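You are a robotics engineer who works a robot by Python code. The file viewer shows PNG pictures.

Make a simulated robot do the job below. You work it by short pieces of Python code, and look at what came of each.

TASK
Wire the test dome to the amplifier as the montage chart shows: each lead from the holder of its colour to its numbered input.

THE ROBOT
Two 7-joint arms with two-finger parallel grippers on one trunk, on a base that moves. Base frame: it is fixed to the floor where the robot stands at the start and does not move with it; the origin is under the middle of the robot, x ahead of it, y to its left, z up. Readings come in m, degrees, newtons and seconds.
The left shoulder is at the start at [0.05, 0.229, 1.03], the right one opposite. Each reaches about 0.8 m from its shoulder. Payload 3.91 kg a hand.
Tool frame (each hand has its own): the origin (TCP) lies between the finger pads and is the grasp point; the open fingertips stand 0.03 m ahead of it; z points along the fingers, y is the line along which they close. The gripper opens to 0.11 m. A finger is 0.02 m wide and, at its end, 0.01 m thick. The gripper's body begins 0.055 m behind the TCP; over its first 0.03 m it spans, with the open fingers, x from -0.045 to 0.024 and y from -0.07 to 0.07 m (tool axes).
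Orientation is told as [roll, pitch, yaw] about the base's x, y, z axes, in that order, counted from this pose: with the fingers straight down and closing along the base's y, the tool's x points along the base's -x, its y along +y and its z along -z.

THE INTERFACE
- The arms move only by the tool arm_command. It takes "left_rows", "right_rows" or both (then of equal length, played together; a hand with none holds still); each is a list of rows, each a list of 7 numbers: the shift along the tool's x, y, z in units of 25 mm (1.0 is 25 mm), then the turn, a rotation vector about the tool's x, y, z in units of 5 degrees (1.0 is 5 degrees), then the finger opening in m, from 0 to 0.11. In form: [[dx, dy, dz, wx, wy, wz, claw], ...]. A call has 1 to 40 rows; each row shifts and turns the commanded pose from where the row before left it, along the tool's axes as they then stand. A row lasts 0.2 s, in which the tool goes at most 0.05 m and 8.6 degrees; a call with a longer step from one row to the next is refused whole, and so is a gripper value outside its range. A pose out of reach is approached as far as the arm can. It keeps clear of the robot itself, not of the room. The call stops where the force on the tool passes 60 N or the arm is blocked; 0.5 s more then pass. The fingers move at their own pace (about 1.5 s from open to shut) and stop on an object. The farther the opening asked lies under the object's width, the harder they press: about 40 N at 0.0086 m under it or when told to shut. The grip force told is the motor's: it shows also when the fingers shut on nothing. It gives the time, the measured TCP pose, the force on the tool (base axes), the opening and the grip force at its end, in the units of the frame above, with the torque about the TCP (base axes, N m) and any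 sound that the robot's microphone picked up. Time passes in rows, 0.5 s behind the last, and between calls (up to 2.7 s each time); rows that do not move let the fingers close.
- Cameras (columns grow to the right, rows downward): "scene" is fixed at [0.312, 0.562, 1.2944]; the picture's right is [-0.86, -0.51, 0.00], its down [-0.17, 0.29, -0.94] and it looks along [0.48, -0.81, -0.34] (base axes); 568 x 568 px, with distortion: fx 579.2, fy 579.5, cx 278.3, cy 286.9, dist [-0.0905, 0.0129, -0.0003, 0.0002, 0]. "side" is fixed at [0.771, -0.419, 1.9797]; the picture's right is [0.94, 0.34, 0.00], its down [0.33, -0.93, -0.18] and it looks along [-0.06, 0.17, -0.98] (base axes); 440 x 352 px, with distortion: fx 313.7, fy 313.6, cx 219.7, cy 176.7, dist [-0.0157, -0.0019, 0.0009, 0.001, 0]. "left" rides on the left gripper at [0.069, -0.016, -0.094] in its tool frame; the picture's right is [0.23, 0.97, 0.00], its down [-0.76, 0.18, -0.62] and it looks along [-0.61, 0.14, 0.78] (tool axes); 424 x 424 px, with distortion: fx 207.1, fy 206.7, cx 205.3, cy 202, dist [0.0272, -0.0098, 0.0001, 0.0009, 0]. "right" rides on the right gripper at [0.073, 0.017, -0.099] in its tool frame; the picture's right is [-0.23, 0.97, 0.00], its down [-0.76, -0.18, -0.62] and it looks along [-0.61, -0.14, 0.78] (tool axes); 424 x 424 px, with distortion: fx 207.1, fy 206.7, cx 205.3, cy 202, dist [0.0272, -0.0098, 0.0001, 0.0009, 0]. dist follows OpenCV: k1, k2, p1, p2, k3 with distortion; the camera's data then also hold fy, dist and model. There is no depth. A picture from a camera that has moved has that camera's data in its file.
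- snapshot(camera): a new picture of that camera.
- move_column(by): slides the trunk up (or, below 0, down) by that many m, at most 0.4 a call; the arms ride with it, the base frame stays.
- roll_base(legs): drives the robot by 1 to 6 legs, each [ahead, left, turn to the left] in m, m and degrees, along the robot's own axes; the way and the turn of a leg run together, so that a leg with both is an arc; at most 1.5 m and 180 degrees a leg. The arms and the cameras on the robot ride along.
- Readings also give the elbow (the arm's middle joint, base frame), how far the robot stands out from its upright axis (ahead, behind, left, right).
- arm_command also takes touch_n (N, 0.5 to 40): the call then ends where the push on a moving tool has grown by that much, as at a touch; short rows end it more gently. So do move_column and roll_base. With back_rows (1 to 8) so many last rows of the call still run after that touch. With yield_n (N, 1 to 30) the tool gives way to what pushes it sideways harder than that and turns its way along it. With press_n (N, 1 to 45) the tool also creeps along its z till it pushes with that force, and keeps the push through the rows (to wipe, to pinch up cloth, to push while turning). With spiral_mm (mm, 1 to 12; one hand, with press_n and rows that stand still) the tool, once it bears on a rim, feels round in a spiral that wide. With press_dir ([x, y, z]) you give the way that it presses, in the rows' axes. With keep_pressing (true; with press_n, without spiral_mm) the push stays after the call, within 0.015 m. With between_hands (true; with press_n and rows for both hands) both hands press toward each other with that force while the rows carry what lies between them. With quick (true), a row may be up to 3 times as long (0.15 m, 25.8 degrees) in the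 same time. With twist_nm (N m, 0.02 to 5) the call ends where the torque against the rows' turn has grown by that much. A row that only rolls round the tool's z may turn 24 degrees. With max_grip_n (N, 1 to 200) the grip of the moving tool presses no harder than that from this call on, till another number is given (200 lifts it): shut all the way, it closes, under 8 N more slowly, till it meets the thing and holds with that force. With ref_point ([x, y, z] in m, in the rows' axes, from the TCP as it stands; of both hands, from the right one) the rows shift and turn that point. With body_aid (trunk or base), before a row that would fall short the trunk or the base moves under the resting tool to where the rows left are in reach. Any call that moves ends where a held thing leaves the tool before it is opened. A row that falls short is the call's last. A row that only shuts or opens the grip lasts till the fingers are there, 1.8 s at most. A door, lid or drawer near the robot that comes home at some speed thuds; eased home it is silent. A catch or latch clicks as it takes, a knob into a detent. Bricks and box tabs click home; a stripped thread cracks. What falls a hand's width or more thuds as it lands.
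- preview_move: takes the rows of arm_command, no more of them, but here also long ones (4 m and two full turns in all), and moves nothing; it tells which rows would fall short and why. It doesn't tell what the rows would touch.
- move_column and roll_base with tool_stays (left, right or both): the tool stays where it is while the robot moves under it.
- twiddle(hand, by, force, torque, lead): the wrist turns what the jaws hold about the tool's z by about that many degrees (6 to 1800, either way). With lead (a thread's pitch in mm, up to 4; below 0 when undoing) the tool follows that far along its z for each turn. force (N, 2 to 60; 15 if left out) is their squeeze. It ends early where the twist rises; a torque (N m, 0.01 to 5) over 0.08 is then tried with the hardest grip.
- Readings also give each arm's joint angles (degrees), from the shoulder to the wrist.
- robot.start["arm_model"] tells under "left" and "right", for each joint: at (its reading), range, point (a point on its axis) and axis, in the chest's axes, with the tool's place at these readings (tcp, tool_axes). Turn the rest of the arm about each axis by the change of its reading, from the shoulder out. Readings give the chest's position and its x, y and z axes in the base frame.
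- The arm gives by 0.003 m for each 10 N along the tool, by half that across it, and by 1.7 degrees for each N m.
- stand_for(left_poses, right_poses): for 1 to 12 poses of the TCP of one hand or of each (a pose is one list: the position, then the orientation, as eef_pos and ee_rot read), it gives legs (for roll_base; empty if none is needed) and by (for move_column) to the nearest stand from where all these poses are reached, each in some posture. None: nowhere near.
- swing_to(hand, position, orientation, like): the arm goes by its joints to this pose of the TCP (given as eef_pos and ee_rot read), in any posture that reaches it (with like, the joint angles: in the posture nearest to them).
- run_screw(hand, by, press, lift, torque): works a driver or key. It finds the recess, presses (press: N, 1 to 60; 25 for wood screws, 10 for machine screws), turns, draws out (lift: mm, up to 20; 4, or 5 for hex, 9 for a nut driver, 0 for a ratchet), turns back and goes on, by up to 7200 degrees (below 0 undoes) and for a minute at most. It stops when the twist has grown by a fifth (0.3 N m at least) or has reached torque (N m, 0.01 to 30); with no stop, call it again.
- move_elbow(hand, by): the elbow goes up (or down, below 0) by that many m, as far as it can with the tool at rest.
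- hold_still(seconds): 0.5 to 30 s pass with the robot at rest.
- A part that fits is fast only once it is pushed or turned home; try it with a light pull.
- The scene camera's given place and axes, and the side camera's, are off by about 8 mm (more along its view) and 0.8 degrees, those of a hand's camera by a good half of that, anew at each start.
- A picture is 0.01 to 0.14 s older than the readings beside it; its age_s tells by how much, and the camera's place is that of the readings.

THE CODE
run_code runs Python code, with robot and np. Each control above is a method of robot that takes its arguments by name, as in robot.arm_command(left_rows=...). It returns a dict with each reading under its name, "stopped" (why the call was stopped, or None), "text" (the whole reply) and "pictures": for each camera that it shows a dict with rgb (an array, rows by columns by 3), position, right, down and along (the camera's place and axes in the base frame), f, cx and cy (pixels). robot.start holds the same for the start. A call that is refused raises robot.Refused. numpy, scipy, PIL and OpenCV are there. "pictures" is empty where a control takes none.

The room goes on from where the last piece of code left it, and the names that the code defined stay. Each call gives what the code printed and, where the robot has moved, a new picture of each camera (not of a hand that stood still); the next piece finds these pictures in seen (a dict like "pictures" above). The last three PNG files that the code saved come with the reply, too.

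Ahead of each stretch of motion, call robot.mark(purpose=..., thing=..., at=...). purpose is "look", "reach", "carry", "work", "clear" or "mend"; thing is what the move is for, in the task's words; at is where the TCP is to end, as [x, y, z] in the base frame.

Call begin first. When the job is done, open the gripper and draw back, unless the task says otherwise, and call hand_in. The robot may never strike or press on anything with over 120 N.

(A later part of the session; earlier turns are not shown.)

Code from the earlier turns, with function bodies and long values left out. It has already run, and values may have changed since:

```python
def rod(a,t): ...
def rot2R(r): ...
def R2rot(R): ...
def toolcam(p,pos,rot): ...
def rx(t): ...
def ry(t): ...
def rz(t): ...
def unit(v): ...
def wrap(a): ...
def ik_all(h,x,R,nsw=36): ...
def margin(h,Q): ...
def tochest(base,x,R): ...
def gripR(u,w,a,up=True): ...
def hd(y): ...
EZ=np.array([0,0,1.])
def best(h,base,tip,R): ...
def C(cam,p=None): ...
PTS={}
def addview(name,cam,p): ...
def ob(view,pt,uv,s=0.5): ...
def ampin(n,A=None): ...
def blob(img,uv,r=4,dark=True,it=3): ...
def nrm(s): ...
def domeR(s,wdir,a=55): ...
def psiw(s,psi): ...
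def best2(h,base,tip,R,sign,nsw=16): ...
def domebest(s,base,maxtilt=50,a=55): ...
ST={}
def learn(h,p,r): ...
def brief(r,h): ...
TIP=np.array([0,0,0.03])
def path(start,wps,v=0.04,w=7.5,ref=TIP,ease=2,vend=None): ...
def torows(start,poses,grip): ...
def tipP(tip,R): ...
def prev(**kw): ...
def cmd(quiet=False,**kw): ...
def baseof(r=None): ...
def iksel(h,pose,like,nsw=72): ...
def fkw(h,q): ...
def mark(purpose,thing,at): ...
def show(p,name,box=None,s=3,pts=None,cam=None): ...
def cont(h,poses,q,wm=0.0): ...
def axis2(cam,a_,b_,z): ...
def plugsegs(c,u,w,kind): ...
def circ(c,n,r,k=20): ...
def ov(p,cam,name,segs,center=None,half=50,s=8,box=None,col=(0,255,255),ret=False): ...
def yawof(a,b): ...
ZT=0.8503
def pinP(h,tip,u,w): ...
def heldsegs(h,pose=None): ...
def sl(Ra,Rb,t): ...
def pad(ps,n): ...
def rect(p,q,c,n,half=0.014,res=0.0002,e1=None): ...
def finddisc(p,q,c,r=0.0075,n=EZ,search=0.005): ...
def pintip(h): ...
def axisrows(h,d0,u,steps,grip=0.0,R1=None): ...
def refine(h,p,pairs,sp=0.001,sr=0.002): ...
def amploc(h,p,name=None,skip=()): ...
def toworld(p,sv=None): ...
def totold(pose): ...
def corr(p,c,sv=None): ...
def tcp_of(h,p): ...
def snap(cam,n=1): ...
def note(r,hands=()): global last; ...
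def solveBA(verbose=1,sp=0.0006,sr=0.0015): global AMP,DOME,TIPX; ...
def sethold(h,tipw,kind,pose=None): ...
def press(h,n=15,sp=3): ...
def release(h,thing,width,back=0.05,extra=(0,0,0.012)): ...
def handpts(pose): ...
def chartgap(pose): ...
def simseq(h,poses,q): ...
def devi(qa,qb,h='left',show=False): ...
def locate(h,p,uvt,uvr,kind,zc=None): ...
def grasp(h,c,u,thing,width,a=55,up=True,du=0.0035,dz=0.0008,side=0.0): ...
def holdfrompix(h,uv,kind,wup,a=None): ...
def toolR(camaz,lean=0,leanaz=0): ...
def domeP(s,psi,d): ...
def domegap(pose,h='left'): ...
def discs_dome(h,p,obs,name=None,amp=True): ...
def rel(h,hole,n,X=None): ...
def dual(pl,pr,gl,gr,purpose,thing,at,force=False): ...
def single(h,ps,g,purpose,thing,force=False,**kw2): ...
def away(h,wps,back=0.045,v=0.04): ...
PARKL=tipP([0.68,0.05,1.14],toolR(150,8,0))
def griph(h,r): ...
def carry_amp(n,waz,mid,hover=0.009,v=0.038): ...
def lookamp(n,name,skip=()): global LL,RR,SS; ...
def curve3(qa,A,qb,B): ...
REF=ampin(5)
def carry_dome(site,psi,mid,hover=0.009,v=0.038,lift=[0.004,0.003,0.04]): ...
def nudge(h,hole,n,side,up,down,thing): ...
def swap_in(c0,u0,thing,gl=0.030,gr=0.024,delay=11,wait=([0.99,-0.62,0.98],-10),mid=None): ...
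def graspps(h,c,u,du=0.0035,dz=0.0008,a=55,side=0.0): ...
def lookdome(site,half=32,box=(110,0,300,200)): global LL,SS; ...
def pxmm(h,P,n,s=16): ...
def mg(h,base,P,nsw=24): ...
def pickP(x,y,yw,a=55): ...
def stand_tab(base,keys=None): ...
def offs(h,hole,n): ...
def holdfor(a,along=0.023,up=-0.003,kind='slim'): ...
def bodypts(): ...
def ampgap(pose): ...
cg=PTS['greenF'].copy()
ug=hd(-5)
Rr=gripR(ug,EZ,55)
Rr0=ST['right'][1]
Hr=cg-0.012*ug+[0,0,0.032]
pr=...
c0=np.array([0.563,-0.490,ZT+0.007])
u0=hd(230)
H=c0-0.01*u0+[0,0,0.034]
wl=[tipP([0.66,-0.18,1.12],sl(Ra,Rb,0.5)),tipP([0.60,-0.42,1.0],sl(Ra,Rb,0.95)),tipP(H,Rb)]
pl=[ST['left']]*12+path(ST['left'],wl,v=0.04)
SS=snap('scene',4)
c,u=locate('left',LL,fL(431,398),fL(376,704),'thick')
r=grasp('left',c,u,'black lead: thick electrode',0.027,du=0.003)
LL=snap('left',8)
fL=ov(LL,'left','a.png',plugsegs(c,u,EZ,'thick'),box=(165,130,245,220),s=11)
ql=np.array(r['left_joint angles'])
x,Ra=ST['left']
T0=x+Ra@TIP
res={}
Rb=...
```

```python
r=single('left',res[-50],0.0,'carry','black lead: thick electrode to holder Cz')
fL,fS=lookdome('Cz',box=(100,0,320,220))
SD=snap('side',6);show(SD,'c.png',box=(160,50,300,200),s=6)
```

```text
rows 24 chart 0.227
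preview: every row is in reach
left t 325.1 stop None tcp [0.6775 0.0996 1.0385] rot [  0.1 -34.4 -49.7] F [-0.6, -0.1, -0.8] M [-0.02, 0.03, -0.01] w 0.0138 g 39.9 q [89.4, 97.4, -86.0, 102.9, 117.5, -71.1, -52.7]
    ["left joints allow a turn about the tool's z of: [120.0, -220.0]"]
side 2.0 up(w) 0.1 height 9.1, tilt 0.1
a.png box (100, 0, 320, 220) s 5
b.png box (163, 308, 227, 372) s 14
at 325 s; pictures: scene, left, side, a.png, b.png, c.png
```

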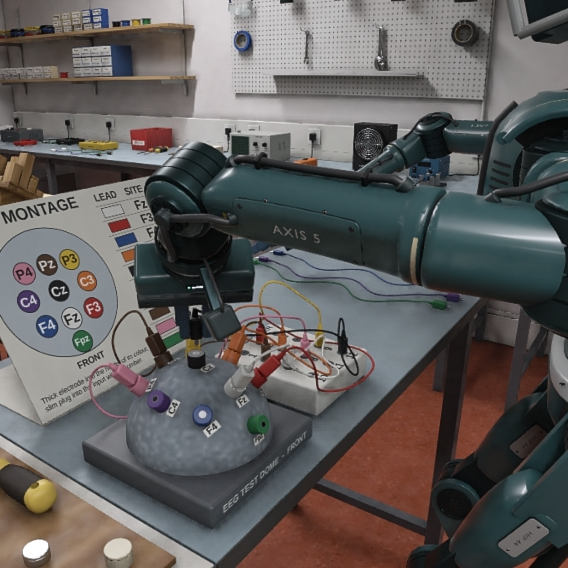

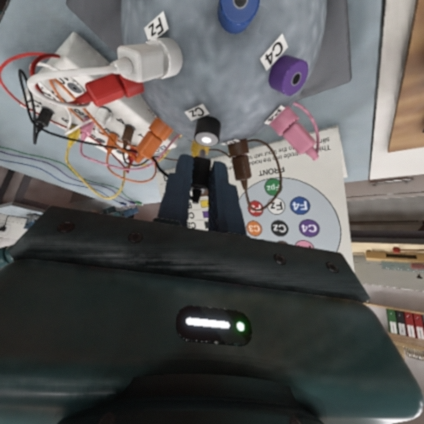

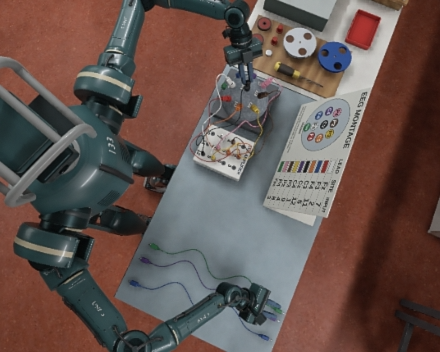

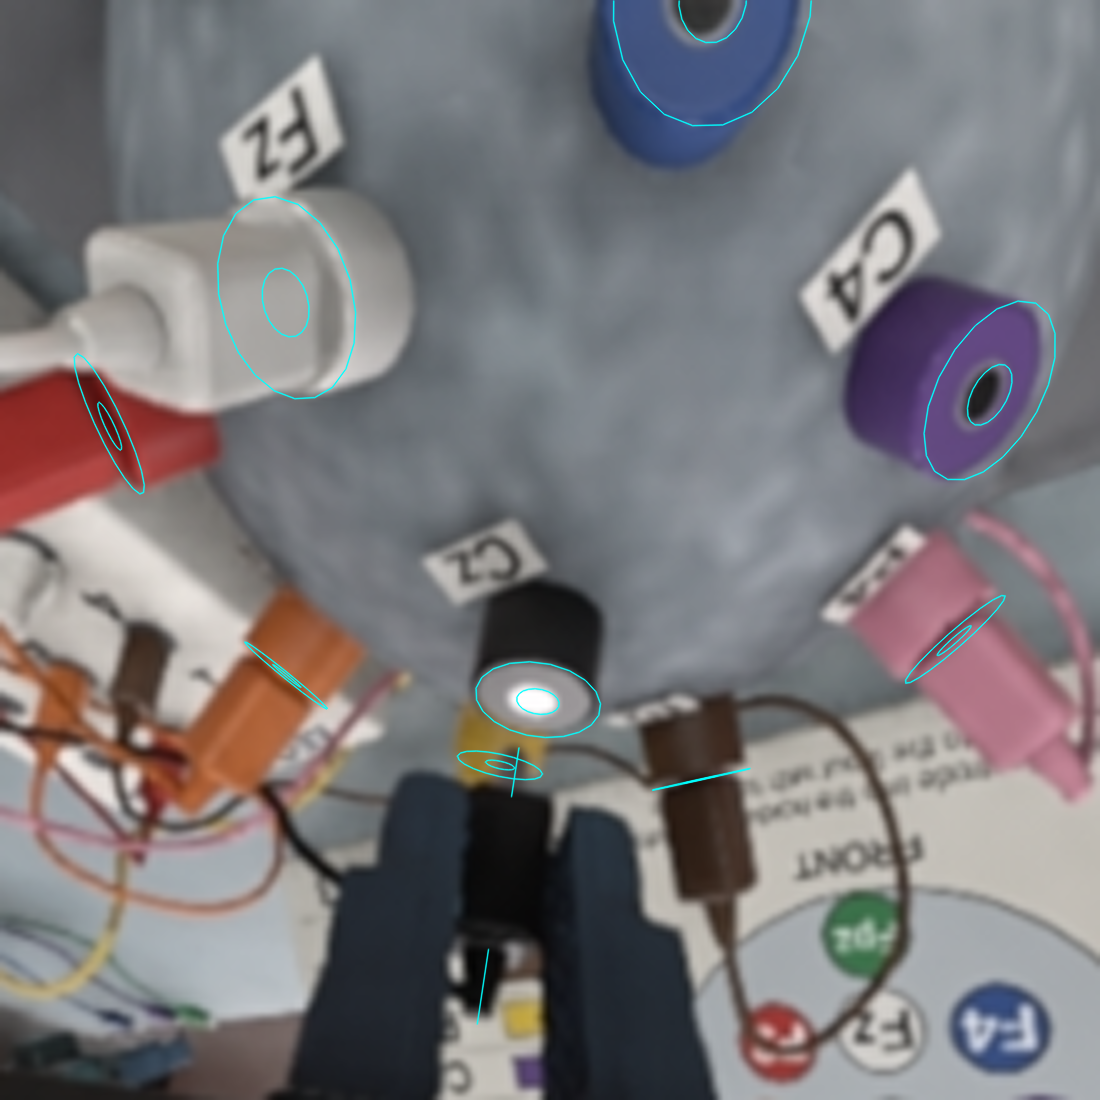

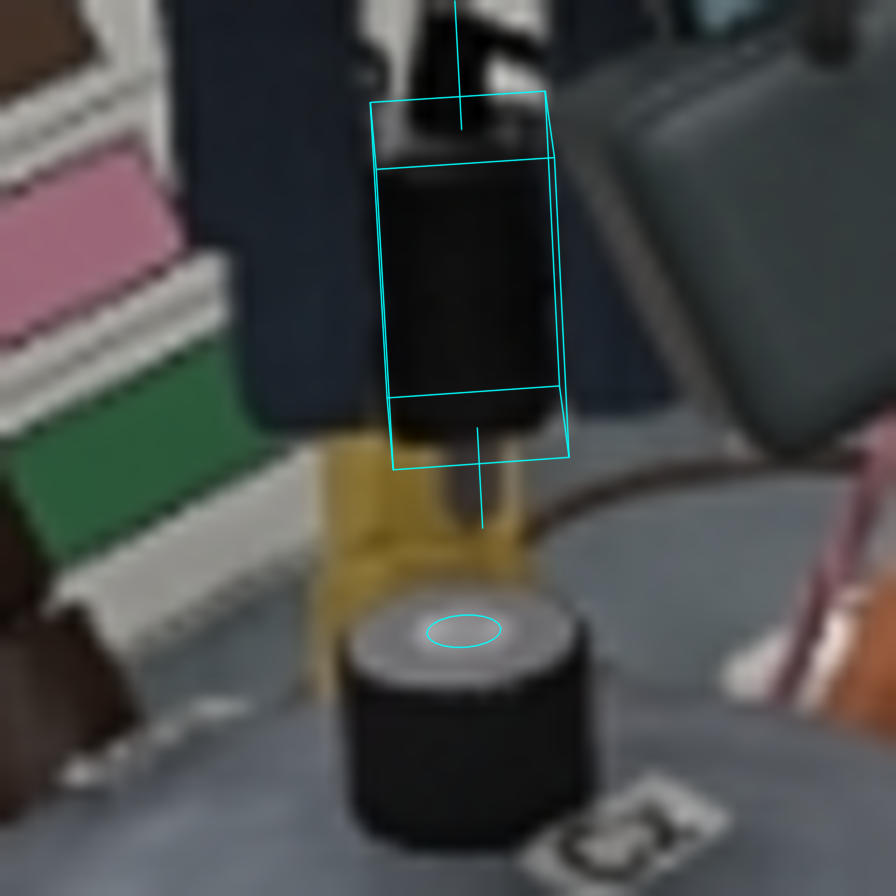

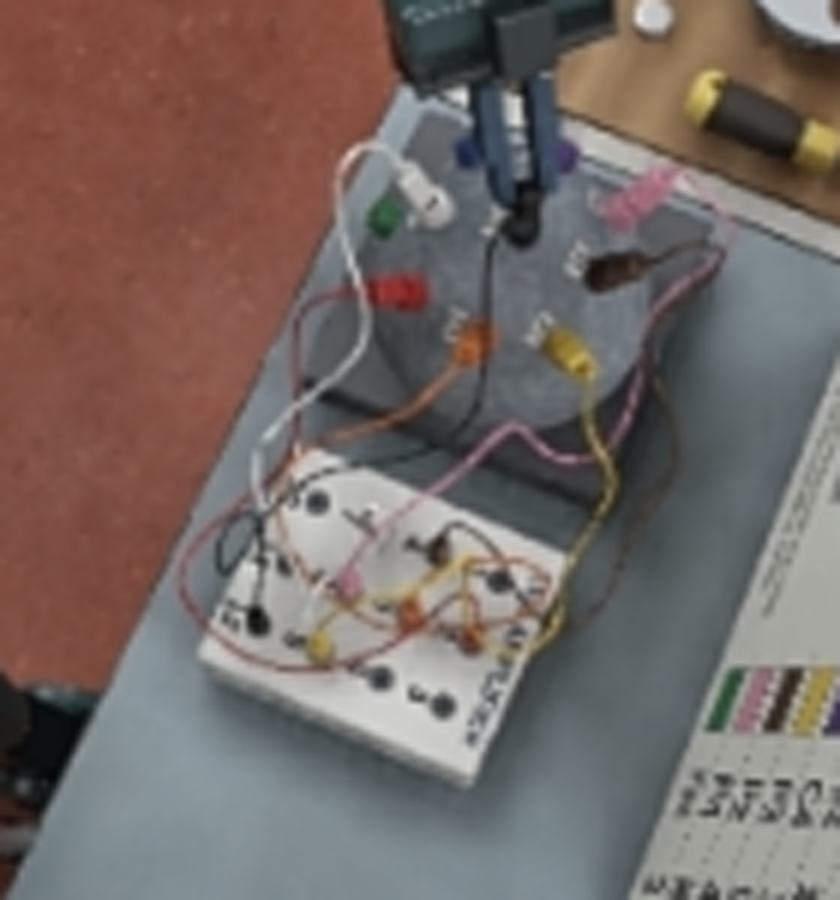

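```python
p2=discs_dome('left',LL,{'Cz':fL(535,701),'C4':fL(984,396),'F4':fL(703,6)},amp=False)
print(rel('left',PTS['Cz'],nrm('Cz')))
o=offs('left',PTS['Cz'],nrm('Cz'))
r=nudge('left',PTS['Cz'],nrm('Cz'),-o[0],-o[1],3.0,'black lead: thick electrode into holder Cz')
r=press('left',15,3)
print(rel('left',PTS['Cz'],nrm('Cz')))
RR=snap('right',6)
fR=ov(RR,'right','a.png',plugsegs(cg,ug,EZ,'slim')+plugsegs(PTS['purpF'],ug,EZ,'slim'),box=(160,110,280,240),s=8)
```

```text
discs [] corr [ 0.6  0.2 -1.1] [-0.   -0.07  0.08] rms 0.27
side 1.7 up(w) 1.0 height 9.7, tilt 0.1
left t 325.8 stop None tcp [0.6792 0.1021 1.0353] rot [  0.  -34.5 -49.7] F [-0.5, -0.5, 1.1] M [0.01, -0.01, 0.0] w 0.0138 g 40.0 q [89.1, 97.2, -86.2, 102.6, 117.5, -70.7, -53.0]
    ["left joints allow a turn about the tool's z of: [120.0, -220.0]"]
side -1.0 up(w) 0.8 height 5.9, tilt 0.1
left t 329.3 stop stopped in row 2 (left hand): it sank and bears again, or is held from two sides; the commanded pose is now the measured one tcp [0.6786 0.1025 1.0189] rot [  0.3 -36.4 -50.2] F [-2.6, -1.1, 2.2] M [-0.03, 0.05, -0.06] w 0.0138 g 40.0 q [87.2, 98.1, -88.1, 102.2, 119.9, -66.9, -57.1]
    ["left joints allow a turn about the tool's z of: [110.0, -230.0]", 'the left tool went since the first touch: [-0.0019, 0.002, -0.0087]', 'heard: snap', 'stopped in row 2 (left hand): it sank and bears again, or is held from two sides; the commanded pose is now the measured one']
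side -0.8 up(w) -0.1 height -9.7, tilt 1.9
a.png box (160, 110, 280, 240) s 8
at 329 s; pictures: scene, left, side, a.png
```

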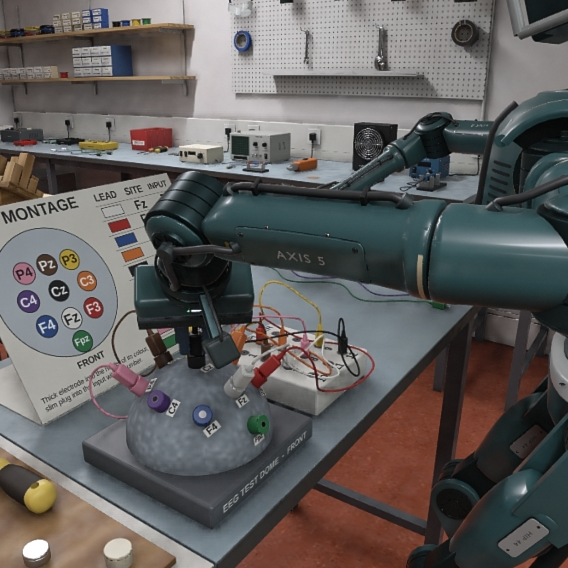

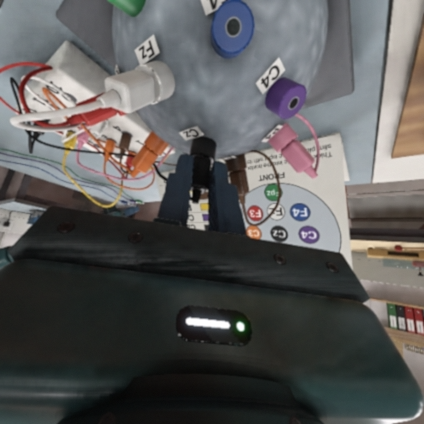

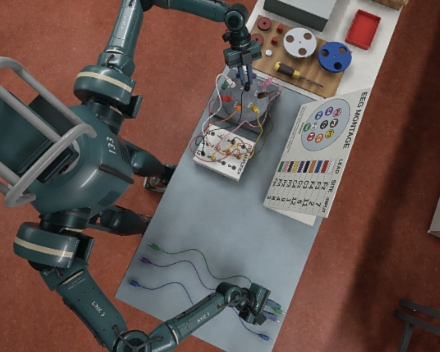

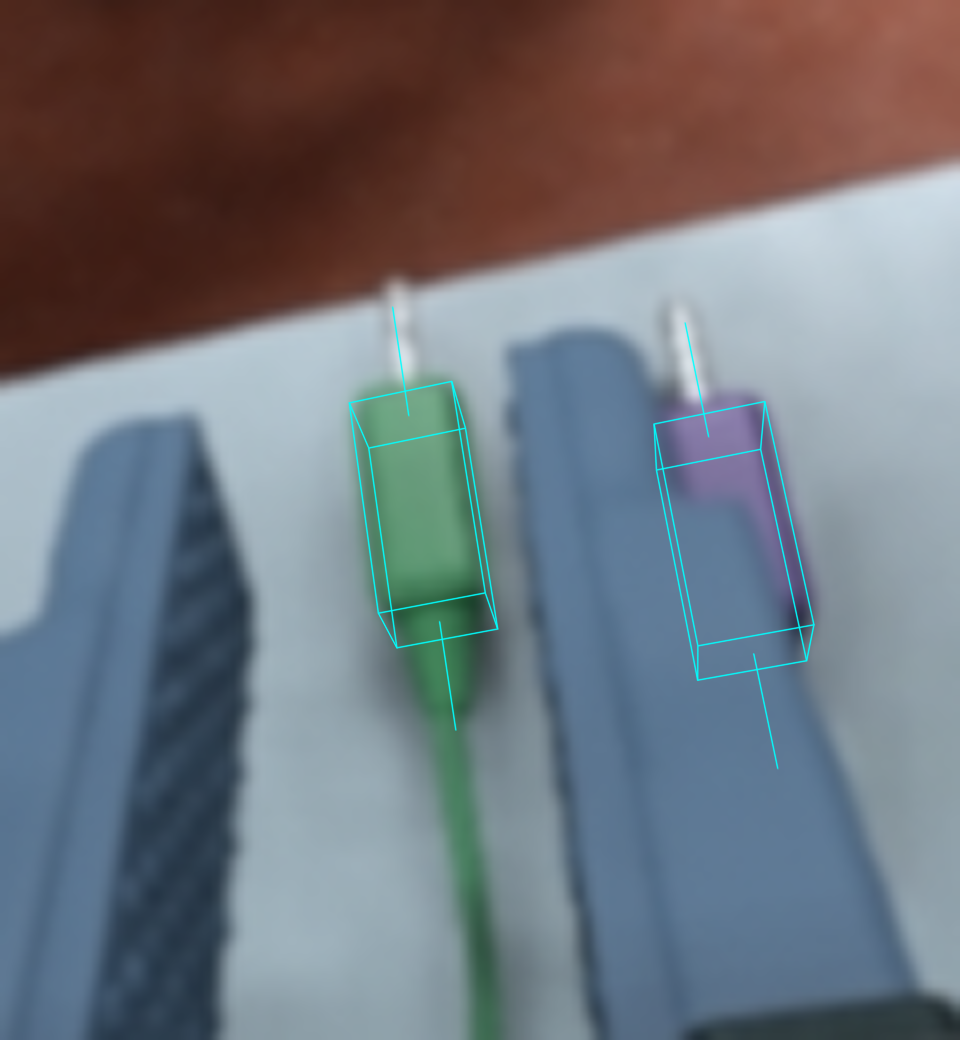

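```python
c,u=locate('right',RR,fR(397,281),fR(450,715),'slim')
pr,T=graspps('right',c,u,du=0.0025)
Ra=ST['left'][1]
pl=away('left',[tipP([0.665,0.10,1.11],sl(Ra,PARKL[1],0.5)),PARKL],back=0.05)
n=max(len(pl),len(pr)+2);gr=[0.022]*(n-2)+[0.0]*2
pr=[ST['right']]*(n-2-len(pr))+pr+[pr[-1]]*2
r=dual(pl,pr,0.026,gr,'reach','green lead: slim plug',pr[-1][0])
hh=griph('right',r)
RR=snap('right',6)
fR=ov(RR,'right','a.png',plugsegs(c,u,EZ,'slim'),box=(170,125,250,215),s=11)
LL=snap('left',8);fL=ov(LL,'left','b.png',circ(ampin(3),EZ,0.008)+circ(ampin(1),EZ,0.008),box=(0,0,220,200),s=5)
SS=snap('scene',8);fS=ov(SS,'scene','c.png',circ(ampin(3),EZ,0.008)+circ(ampin(1),EZ,0.008),box=(180,270,390,420),s=6)
```

```text
centre [ 1.0479 -0.5851  0.8558] yaw -6.4 length 50.9 of 49.5
rows 9 9 hand gap 0.602 chart 0.232
preview: every row is in reach
left t 332.2 stop None tcp [0.6773 0.0466 1.1677] rot [  4.4  -6.5 -30. ] F [-0.7, 0.6, 0.2] M [0.02, 0.0, -0.03] w 0.0258 g 0.0 q [98.6, 75.8, -65.7, 107.6, 98.3, -113.8, -0.9]
    ["left joints allow a turn about the tool's z of: [170.0, -170.0]", "right joints allow a turn about the tool's z of: [360.0, -110.0]"]
right t 332.2 stop None tcp [ 1.0259 -0.5833  0.8759] rot [ -0.3  54.9 173.5] F [0.1, -0.1, 0.6] M [-0.03, 0.02, -0.02] w 0.0108 g 40.6 q [84.8, 32.4, -120.0, 71.8, 24.4, -41.0, -78.8]
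    ["left joints allow a turn about the tool's z of: [170.0, -170.0]", "right joints allow a turn about the tool's z of: [360.0, -110.0]"]
tip heights 8.4 7.9
a.png box (170, 125, 250, 215) s 11
b.png box (0, 0, 220, 200) s 5
c.png box (180, 270, 390, 420) s 6
at 332 s; pictures: scene, right, left, side, a.png, b.png, c.png
```

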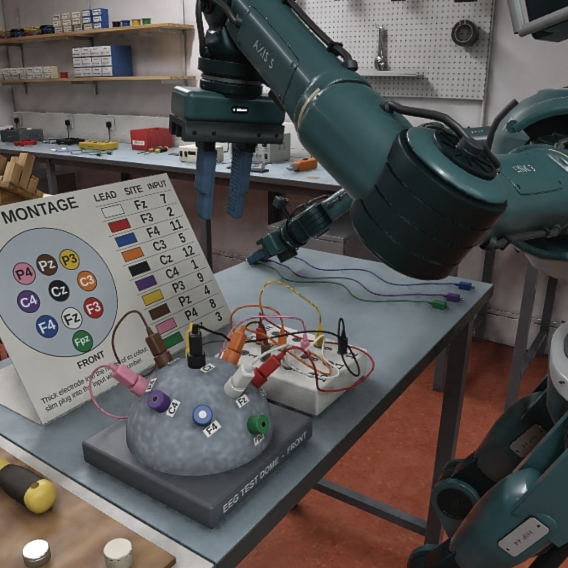

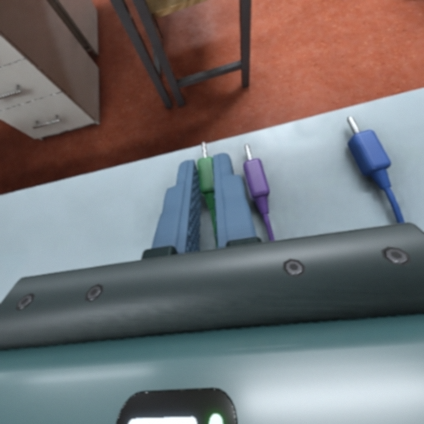

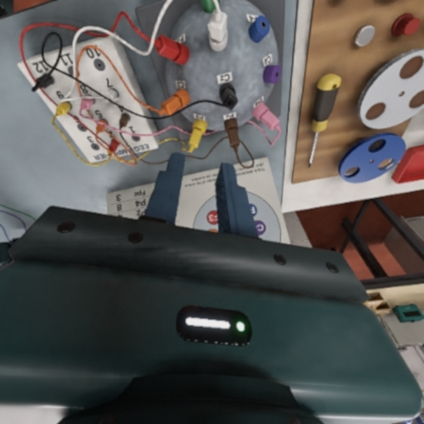

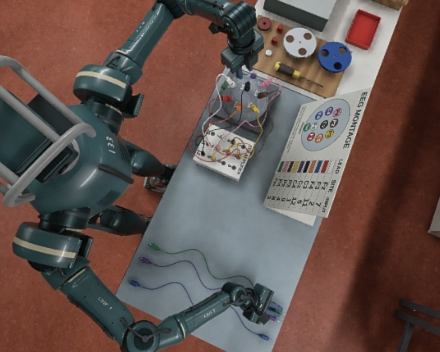

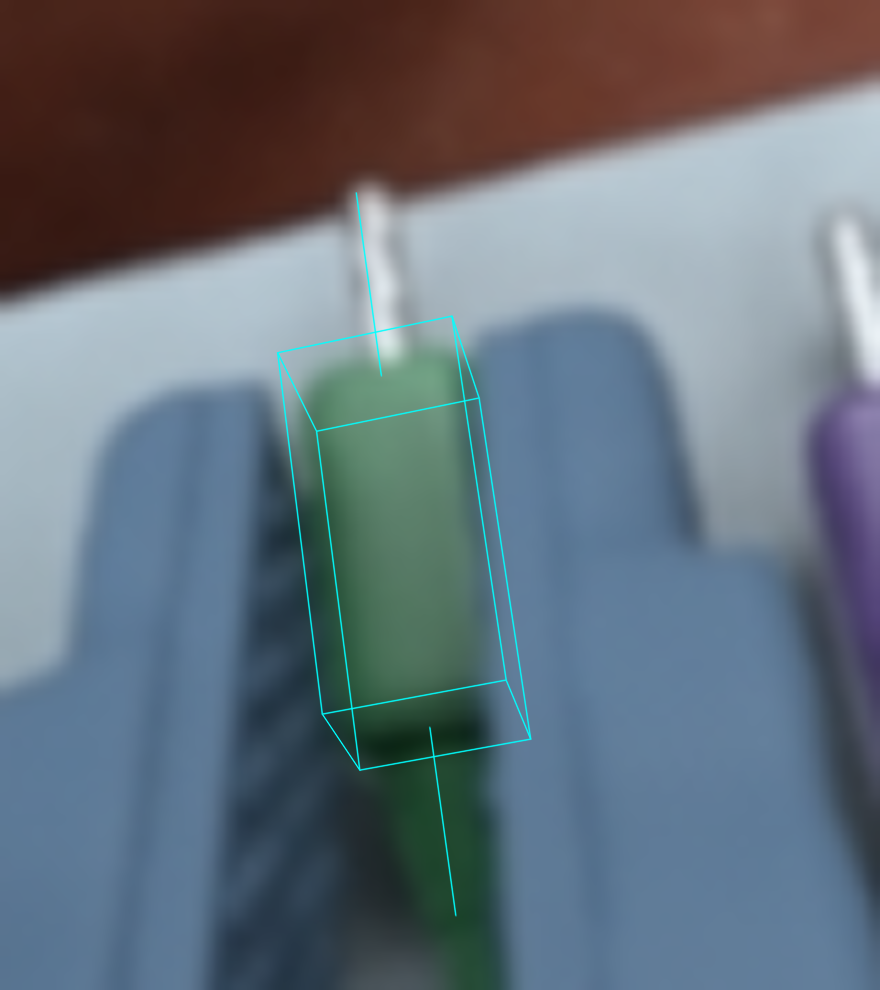

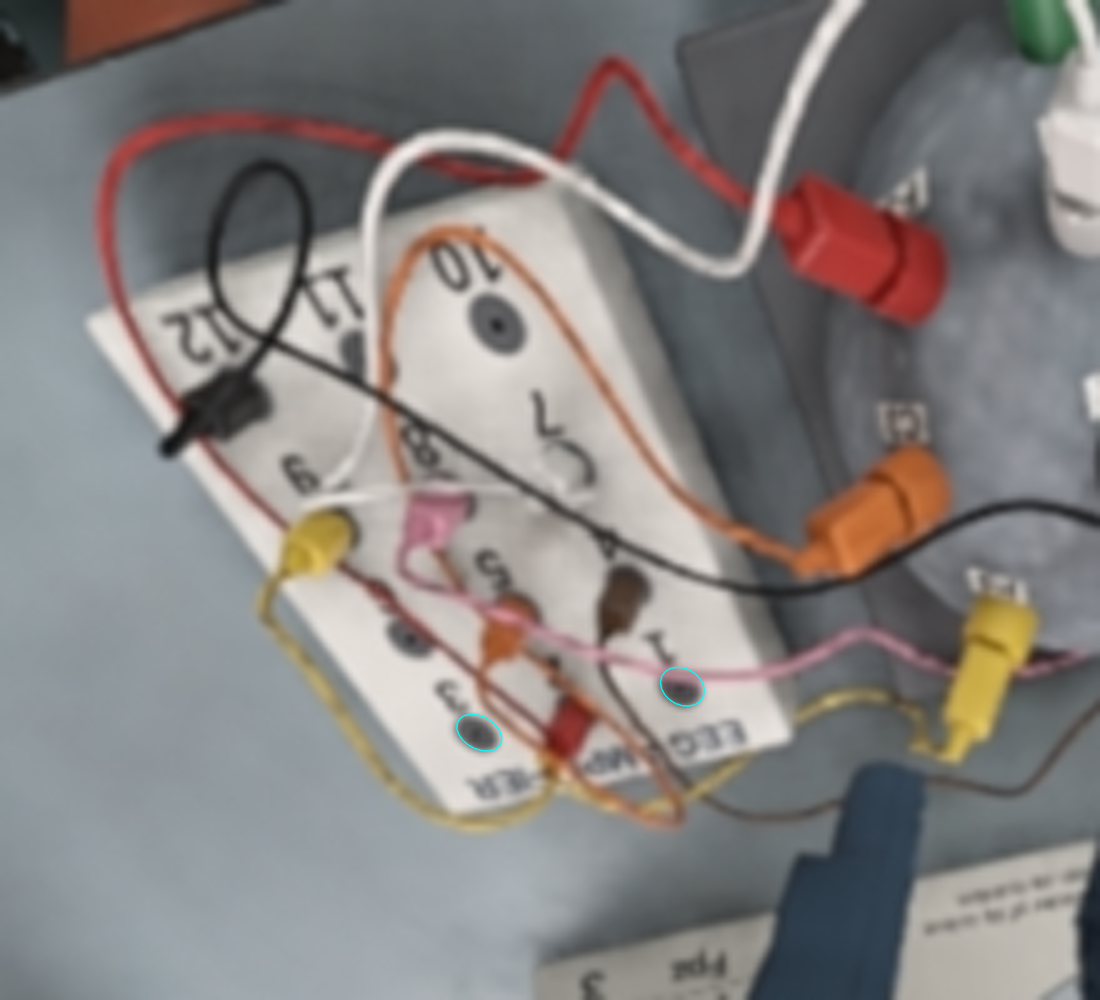

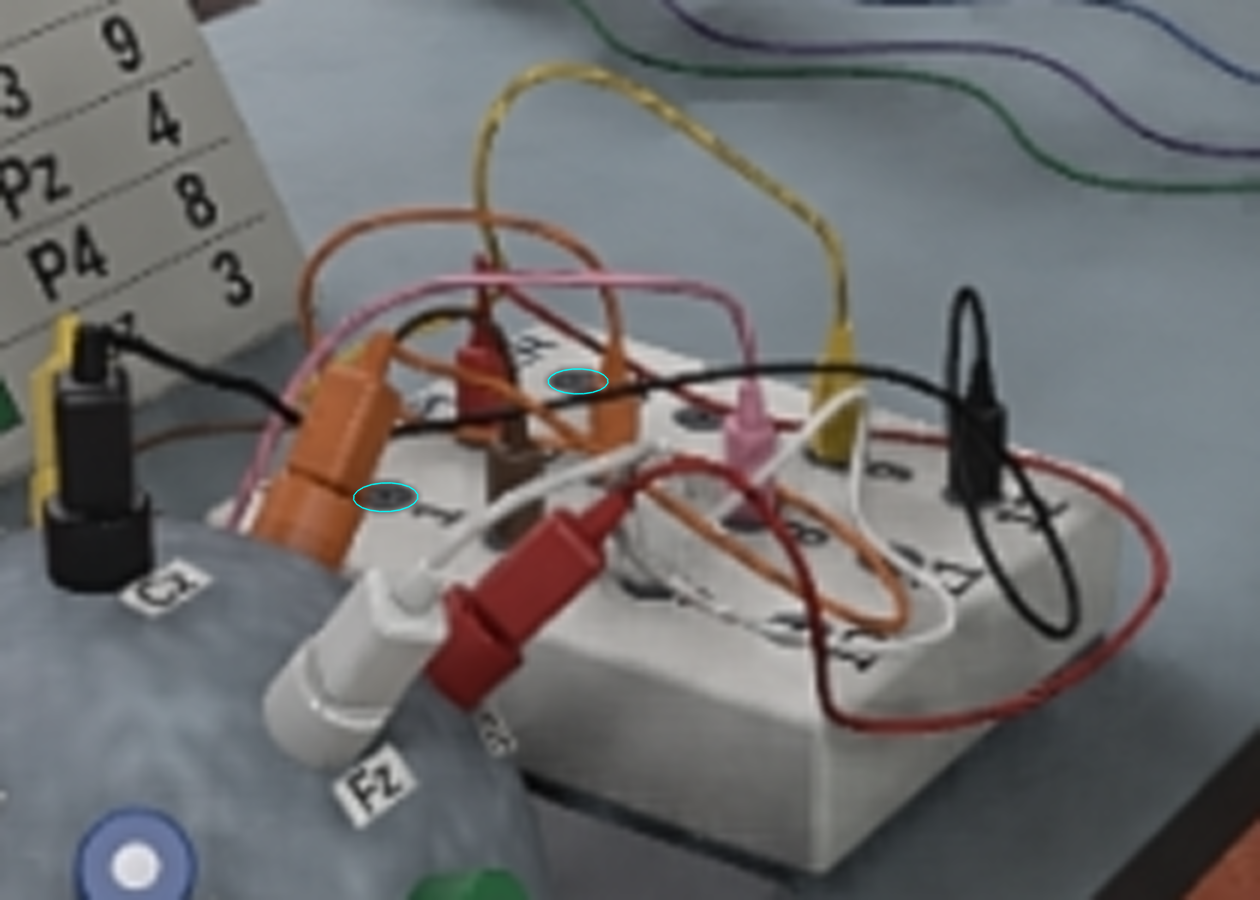

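```python
holdfrompix('right',fR(370,186),'slim',-0.0028)
p2=amploc('left',LL,None) if False else LL
qL=C('left',LL);qS=C('scene',SS)
CAB={}
def cab(name,A,B,ref):
    global REF;REF=ref;print(name)
    CAB[name]=curve3(qL,[fL(*a) for a in A],qS,[fS(*b) for b in B])
cab('yellow',[(262,607),(305,670),(345,725),(385,780),(430,815),(480,826),(530,812),(560,775)],[(843,325),(835,260),(810,215),(740,160),(660,105),(570,68),(510,95),(482,160),(490,240),(500,280),(440,325)],ampin(3))
cab('orange',[(483,690),(520,740),(580,790),(640,820),(680,815),(660,770),(610,715)],[(615,345),(605,285),(560,235),(470,213),(380,225),(315,265),(305,320),(335,365),(400,390),(500,420)],ampin(1))
cab('pink',[(400,570),(450,600),(530,630),(620,665),(720,676),(800,660),(860,632)],[(752,390),(745,320),(700,287),(600,277),(480,279),(390,300),(320,355),(270,440),(235,525)],ampin(1))
cab('brown',[(600,665),(640,725),(690,785)],[(515,430),(505,350),(470,313),(420,318),(395,340),(350,380)],ampin(1))
cab('black',[(290,310),(305,210),(265,160),(220,220),(220,300),(290,355),(400,412),(550,505),(680,572),(790,592)],[(975,290),(955,350),(960,480),(990,570),(1060,635),(1075,590),(1040,490),(950,400),(850,370),(700,378),(560,405),(420,430),(300,420),(200,372),(110,335)],ampin(11))
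cab('white',[(320,497),(360,450),(372,380),(370,280),(385,180),(450,135)],[(865,395),(858,460),(865,530),(910,570),(950,610),(920,642),(830,642),(740,620)],ampin(11))
cab('orange2',[(405,470),(388,400),(385,330),(410,260),(455,230),(510,262)],[(780,490),(830,520),(880,570),(905,610),(880,628),(820,608),(740,560),(660,500)],ampin(11))
```

```text
hold tip [11.   0.5 50.6] along 23.2 up -2.8 u [ 0.575  -0.      0.8181]
yellow
   [-72.6 -10.3  36.6] 0.0 6
   [-63.5  17.6  76.9] 0.0001 36
   [-49.1  23.1  86.8] 0.0002 51
   [-34.6  30.   98. ] 0.0002 67
   [-23.5  38.5 104.2] 0.0002 79
   [-14.7  48.5 102.6] 0.0 90
   [-9.  58.  91.6] 0.0001 103
   [-20.   77.4  96.3] 0.0 106
orange
   [-40.8 -36.6  54. ] 0.0 15
   [-28.2 -27.   69.2] 0.0001 34
   [ -6.9 -19.4  70.4] 0.0 54
   [ 43.4 -41.8   9.8] 0.0001 110
   [ 30.6 -10.9  37.4] 0.0 98
   [ 18.6 -15.7  21.9] 0.0001 116
   [ -5.8 -22.   19.1] 0.0001 137
pink
   [-80.2 -35.   53.7] 0.0001 16
   [-72.1 -19.9  66.1] 0.0002 30
   [-59.4  -0.9  71.4] 0.0001 48
   [-43.3  19.5  75.1] 0.0001 70
   [-32.3  46.2  76.7] 0.0002 92
   [-24.4  67.4  64.9] 0.0 115
   [-12.8  80.   30.5] 0.0002 149
brown
   [-35.2   0.4  48.6] 0.0 45
   [-14.5   3.3  53.2] 0.0001 96
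   [21.9 -9.  24.4] 0.0051 149
black
   [-17.8   0.8  25.3] 0.0 19
   [-34.6  46.5  76. ] 0.0001 8
   [-44.6  32.2  51.1] 0.0 56
   [-38.9  -1.5  24.8] 0.0 51
   [-26.3  18.8  80.4] 0.0002 1
   [-11.2   7.2  50.2] 0.0003 67
   [ 6.4 30.1 60.5] 0.0003 78
   [38.8 51.3 56.5] 0.0003 95
   [68.1 73.6 50.2] 0.0002 111
   [ 80.8 104.6  57.5] 0.0002 123
white
   [ 26.6 -37.7   9.2] 0.0 15
   [ 29.1 -56.9 -60.3] 0.0001 106
   [ 1.  16.4 37.7] 0.0 15
   [-16.5  16.7   6.9] 0.0 65
   [-33.7  39.8  15. ] 0.0001 77
   [-36.7  70.8  39.4] 0.0001 60
orange2
   [28.4 -9.6  4.5] 0.0001 7
   [10.9 -3.6 -0.5] 0.0001 31
   [-4.6  8.2 -1.1] 0.0 46
   [-17.4  32.9  12.2] 0.0001 48
   [-20.5  56.8  31.7] 0.0 36
   [-12.2  73.1  50.4] 0.0001 7
at 332 s; pictures: none, as the robot has not moved
```

```python
az=-115
ps=carry_amp(3,az,[([0.95,-0.50,0.99],0.22),([0.83,-0.37,1.05],0.6),([0.755,-0.25,1.01],0.92)],hover=0.011)
print(simseq('right',ps[::2]+[ps[-1]],np.array(r['right_joint angles'])))
r=single('right',ps,0.0,'carry','green lead: slim plug to input 3')
p2,fR,fS,fL=lookamp(3,None)
```

```text
(25, array([  88.,    7., -101.,   99.,   63.,  -51.,   43.]), 19)
rows 23 chart 0.146
preview: every row is in reach
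right t 337.1 stop None tcp [ 0.7352 -0.191   0.95  ] rot [ -0.4 -35.   65. ] F [-0.4, 0.0, 0.1] M [0.0, -0.01, -0.01] w 0.0108 g 40.5 q [81.2, 7.0, -92.8, 97.8, 60.0, -58.3, 37.5]
    ["right joints allow a turn about the tool's z of: [180.0, -260.0]"]
discs [3, 10] corr mm [-0.4 -0.3  0.3] [ 0.   -0.03  0.02] rms 0.03
side 2.1 up(w) -5.3 height 6.2, tilt 0.3
a.png box (130, 70, 290, 230) s 6
b.png box (230, 276, 320, 366) s 11
c.png box (0, 20, 200, 210) s 5
at 337 s; pictures: scene, right, side, a.png, b.png, c.png
```

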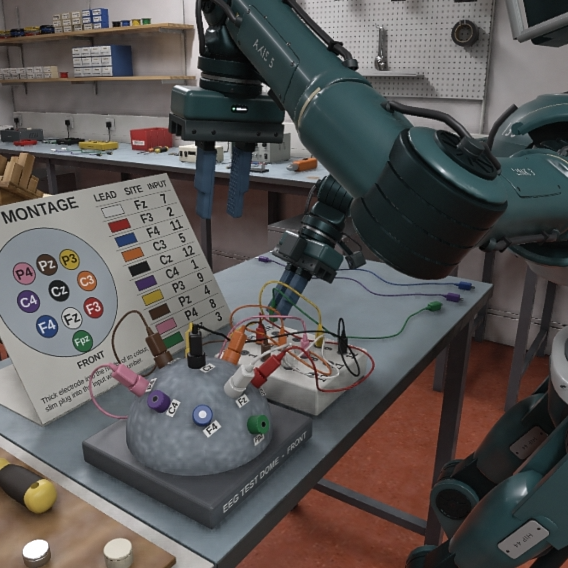

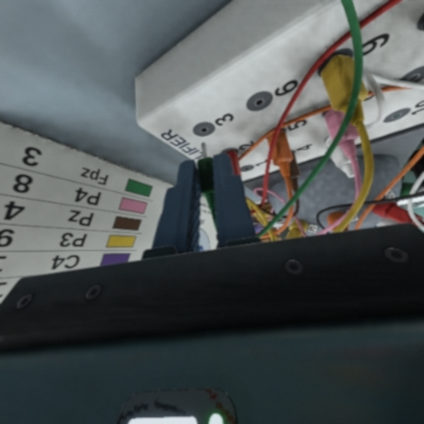

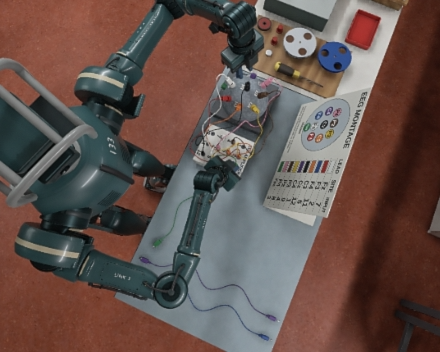

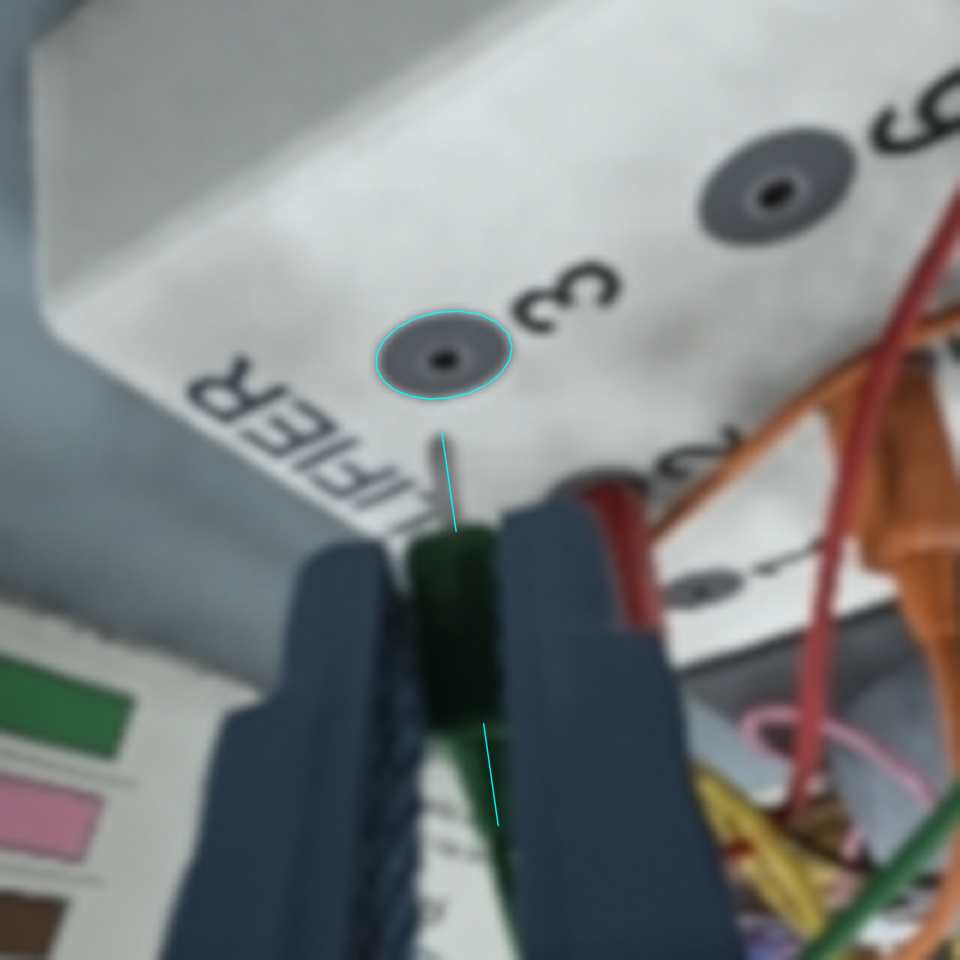

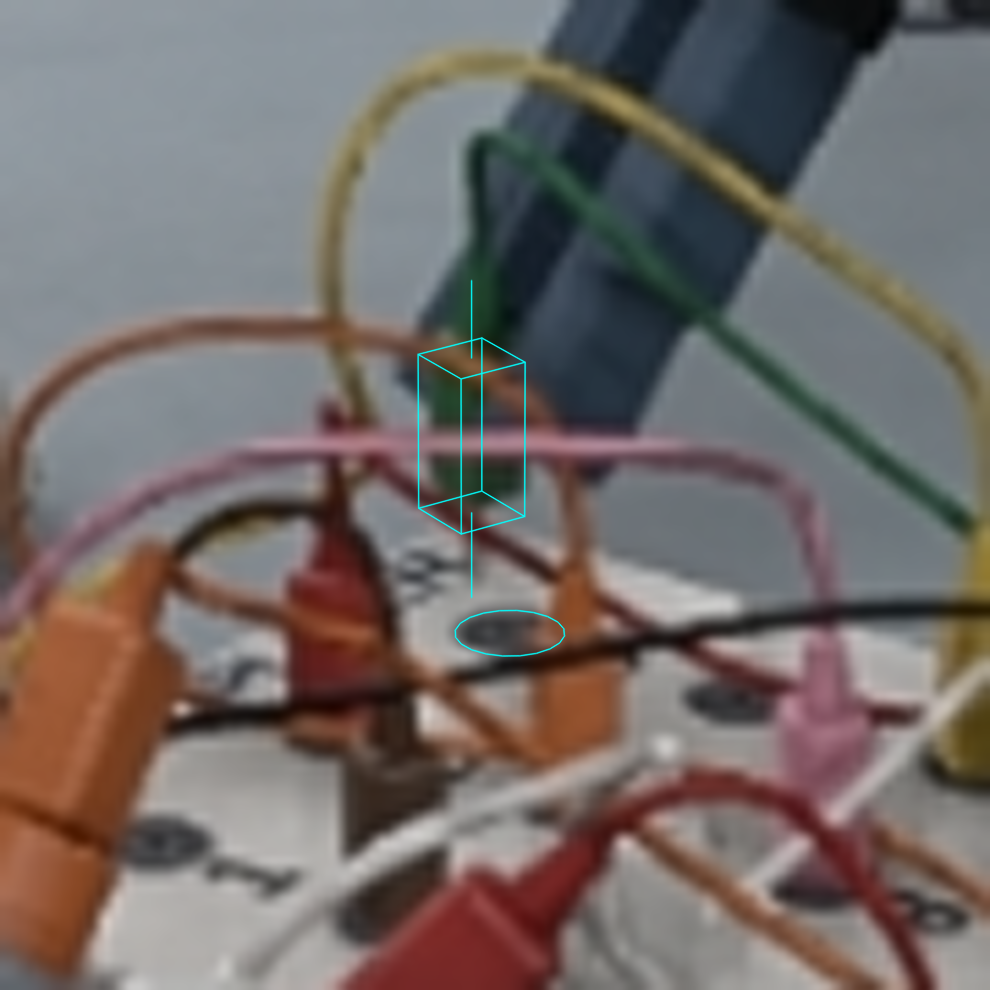

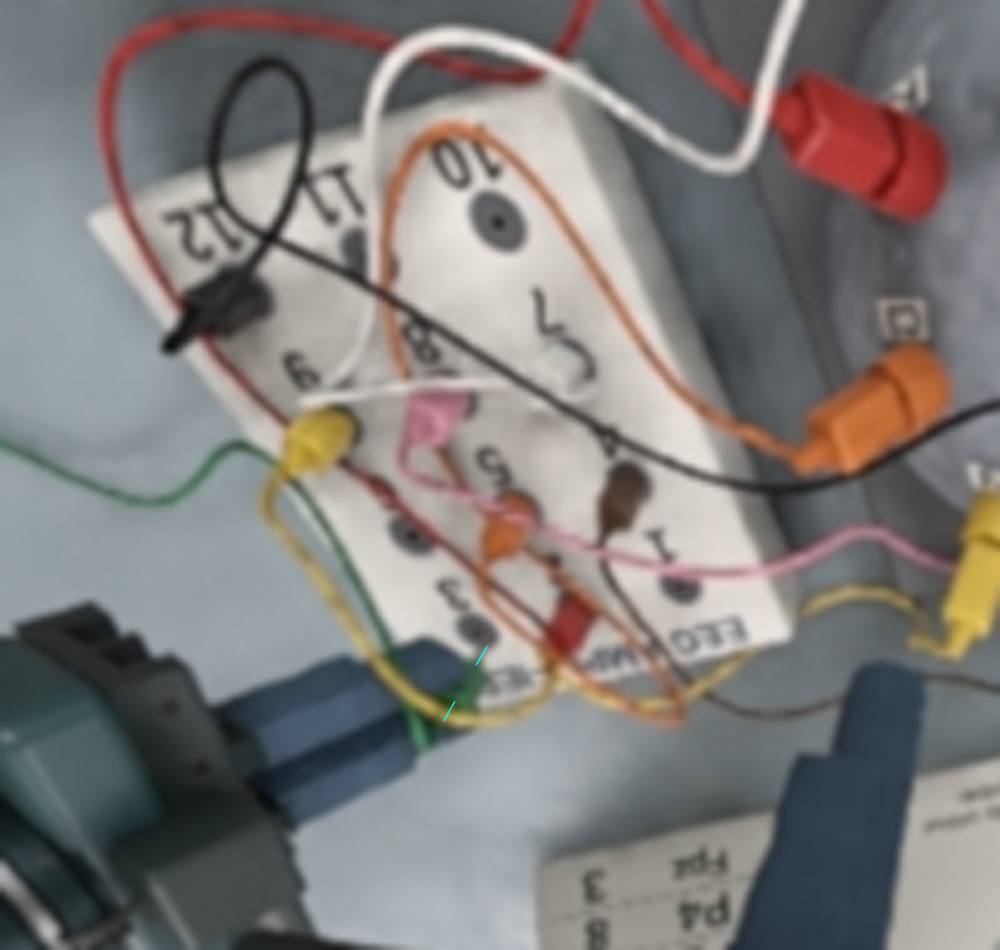

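```python
r=nudge('right',ampin(3),EZ,-2.1,4.9,0.5,'green lead: slim plug into input 3')
RR=snap('right',4);p2=amploc('right',RR,None);o=offs('right',ampin(3),EZ);print(o)
if np.hypot(o[0],o[1])<1.8:
    r=press('right',15,3)
    print(rel('right',ampin(3),EZ))
SS=snap('scene',8);SD=snap('side',8)
cgn=np.array([0.573,-0.520,ZT+0.007])
fS=ov(SS,'scene','b.png',plugsegs(cgn,hd(235),EZ,'thick'),box=(380,270,490,350),s=9)
fD=ov(SD,'side','c.png',plugsegs(cgn,hd(235),EZ,'thick'),box=(120,190,220,290),s=9)
```

```text
right t 337.8 stop None tcp [ 0.7305 -0.1958  0.9498] rot [ -0.4 -34.9  65.1] F [-0.2, 0.6, -0.5] M [0.02, 0.01, -0.01] w 0.0108 g 39.8 q [80.5, 7.5, -93.4, 99.1, 58.7, -58.3, 38.7]
    ["right joints allow a turn about the tool's z of: [180.0, -280.0]"]
side -0.6 up(w) 1.2 height 6.4, tilt 0.4
discs [3, 10] corr mm [ 1.1 -0.4  1.1] [-0.01 -0.01  0.04] rms 0.07
(np.float64(-1.5172499637648953), np.float64(0.08296097946112793), np.float64(5.873890639659707))
right t 342.2 stop stopped in row 2 (right hand): it sank and bears again, or is held from two sides; the commanded pose is now the measured one tcp [ 0.7319 -0.195   0.9282] rot [ -0.4 -36.3  64.5] F [-1.2, -1.5, 2.3] M [-0.05, 0.08, 0.04] w 0.0108 g 40.2 q [77.5, 7.8, -94.6, 98.5, 54.1, -56.1, 39.9]
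    ["right joints allow a turn about the tool's z of: [170.0, -270.0]", 'the right tool went since the first touch: [-0.0002, -0.0005, -0.0056]', 'heard: snap', 'stopped in row 2 (right hand): it sank and bears again, or is held from two sides; the commanded pose is now the measured one']
side 0.6 up(w) -1.2 height -14.7, tilt 1.2
b.png box (380, 270, 490, 350) s 9
c.png box (120, 190, 220, 290) s 9
at 342 s; pictures: scene, right, side, b.png, c.png
```

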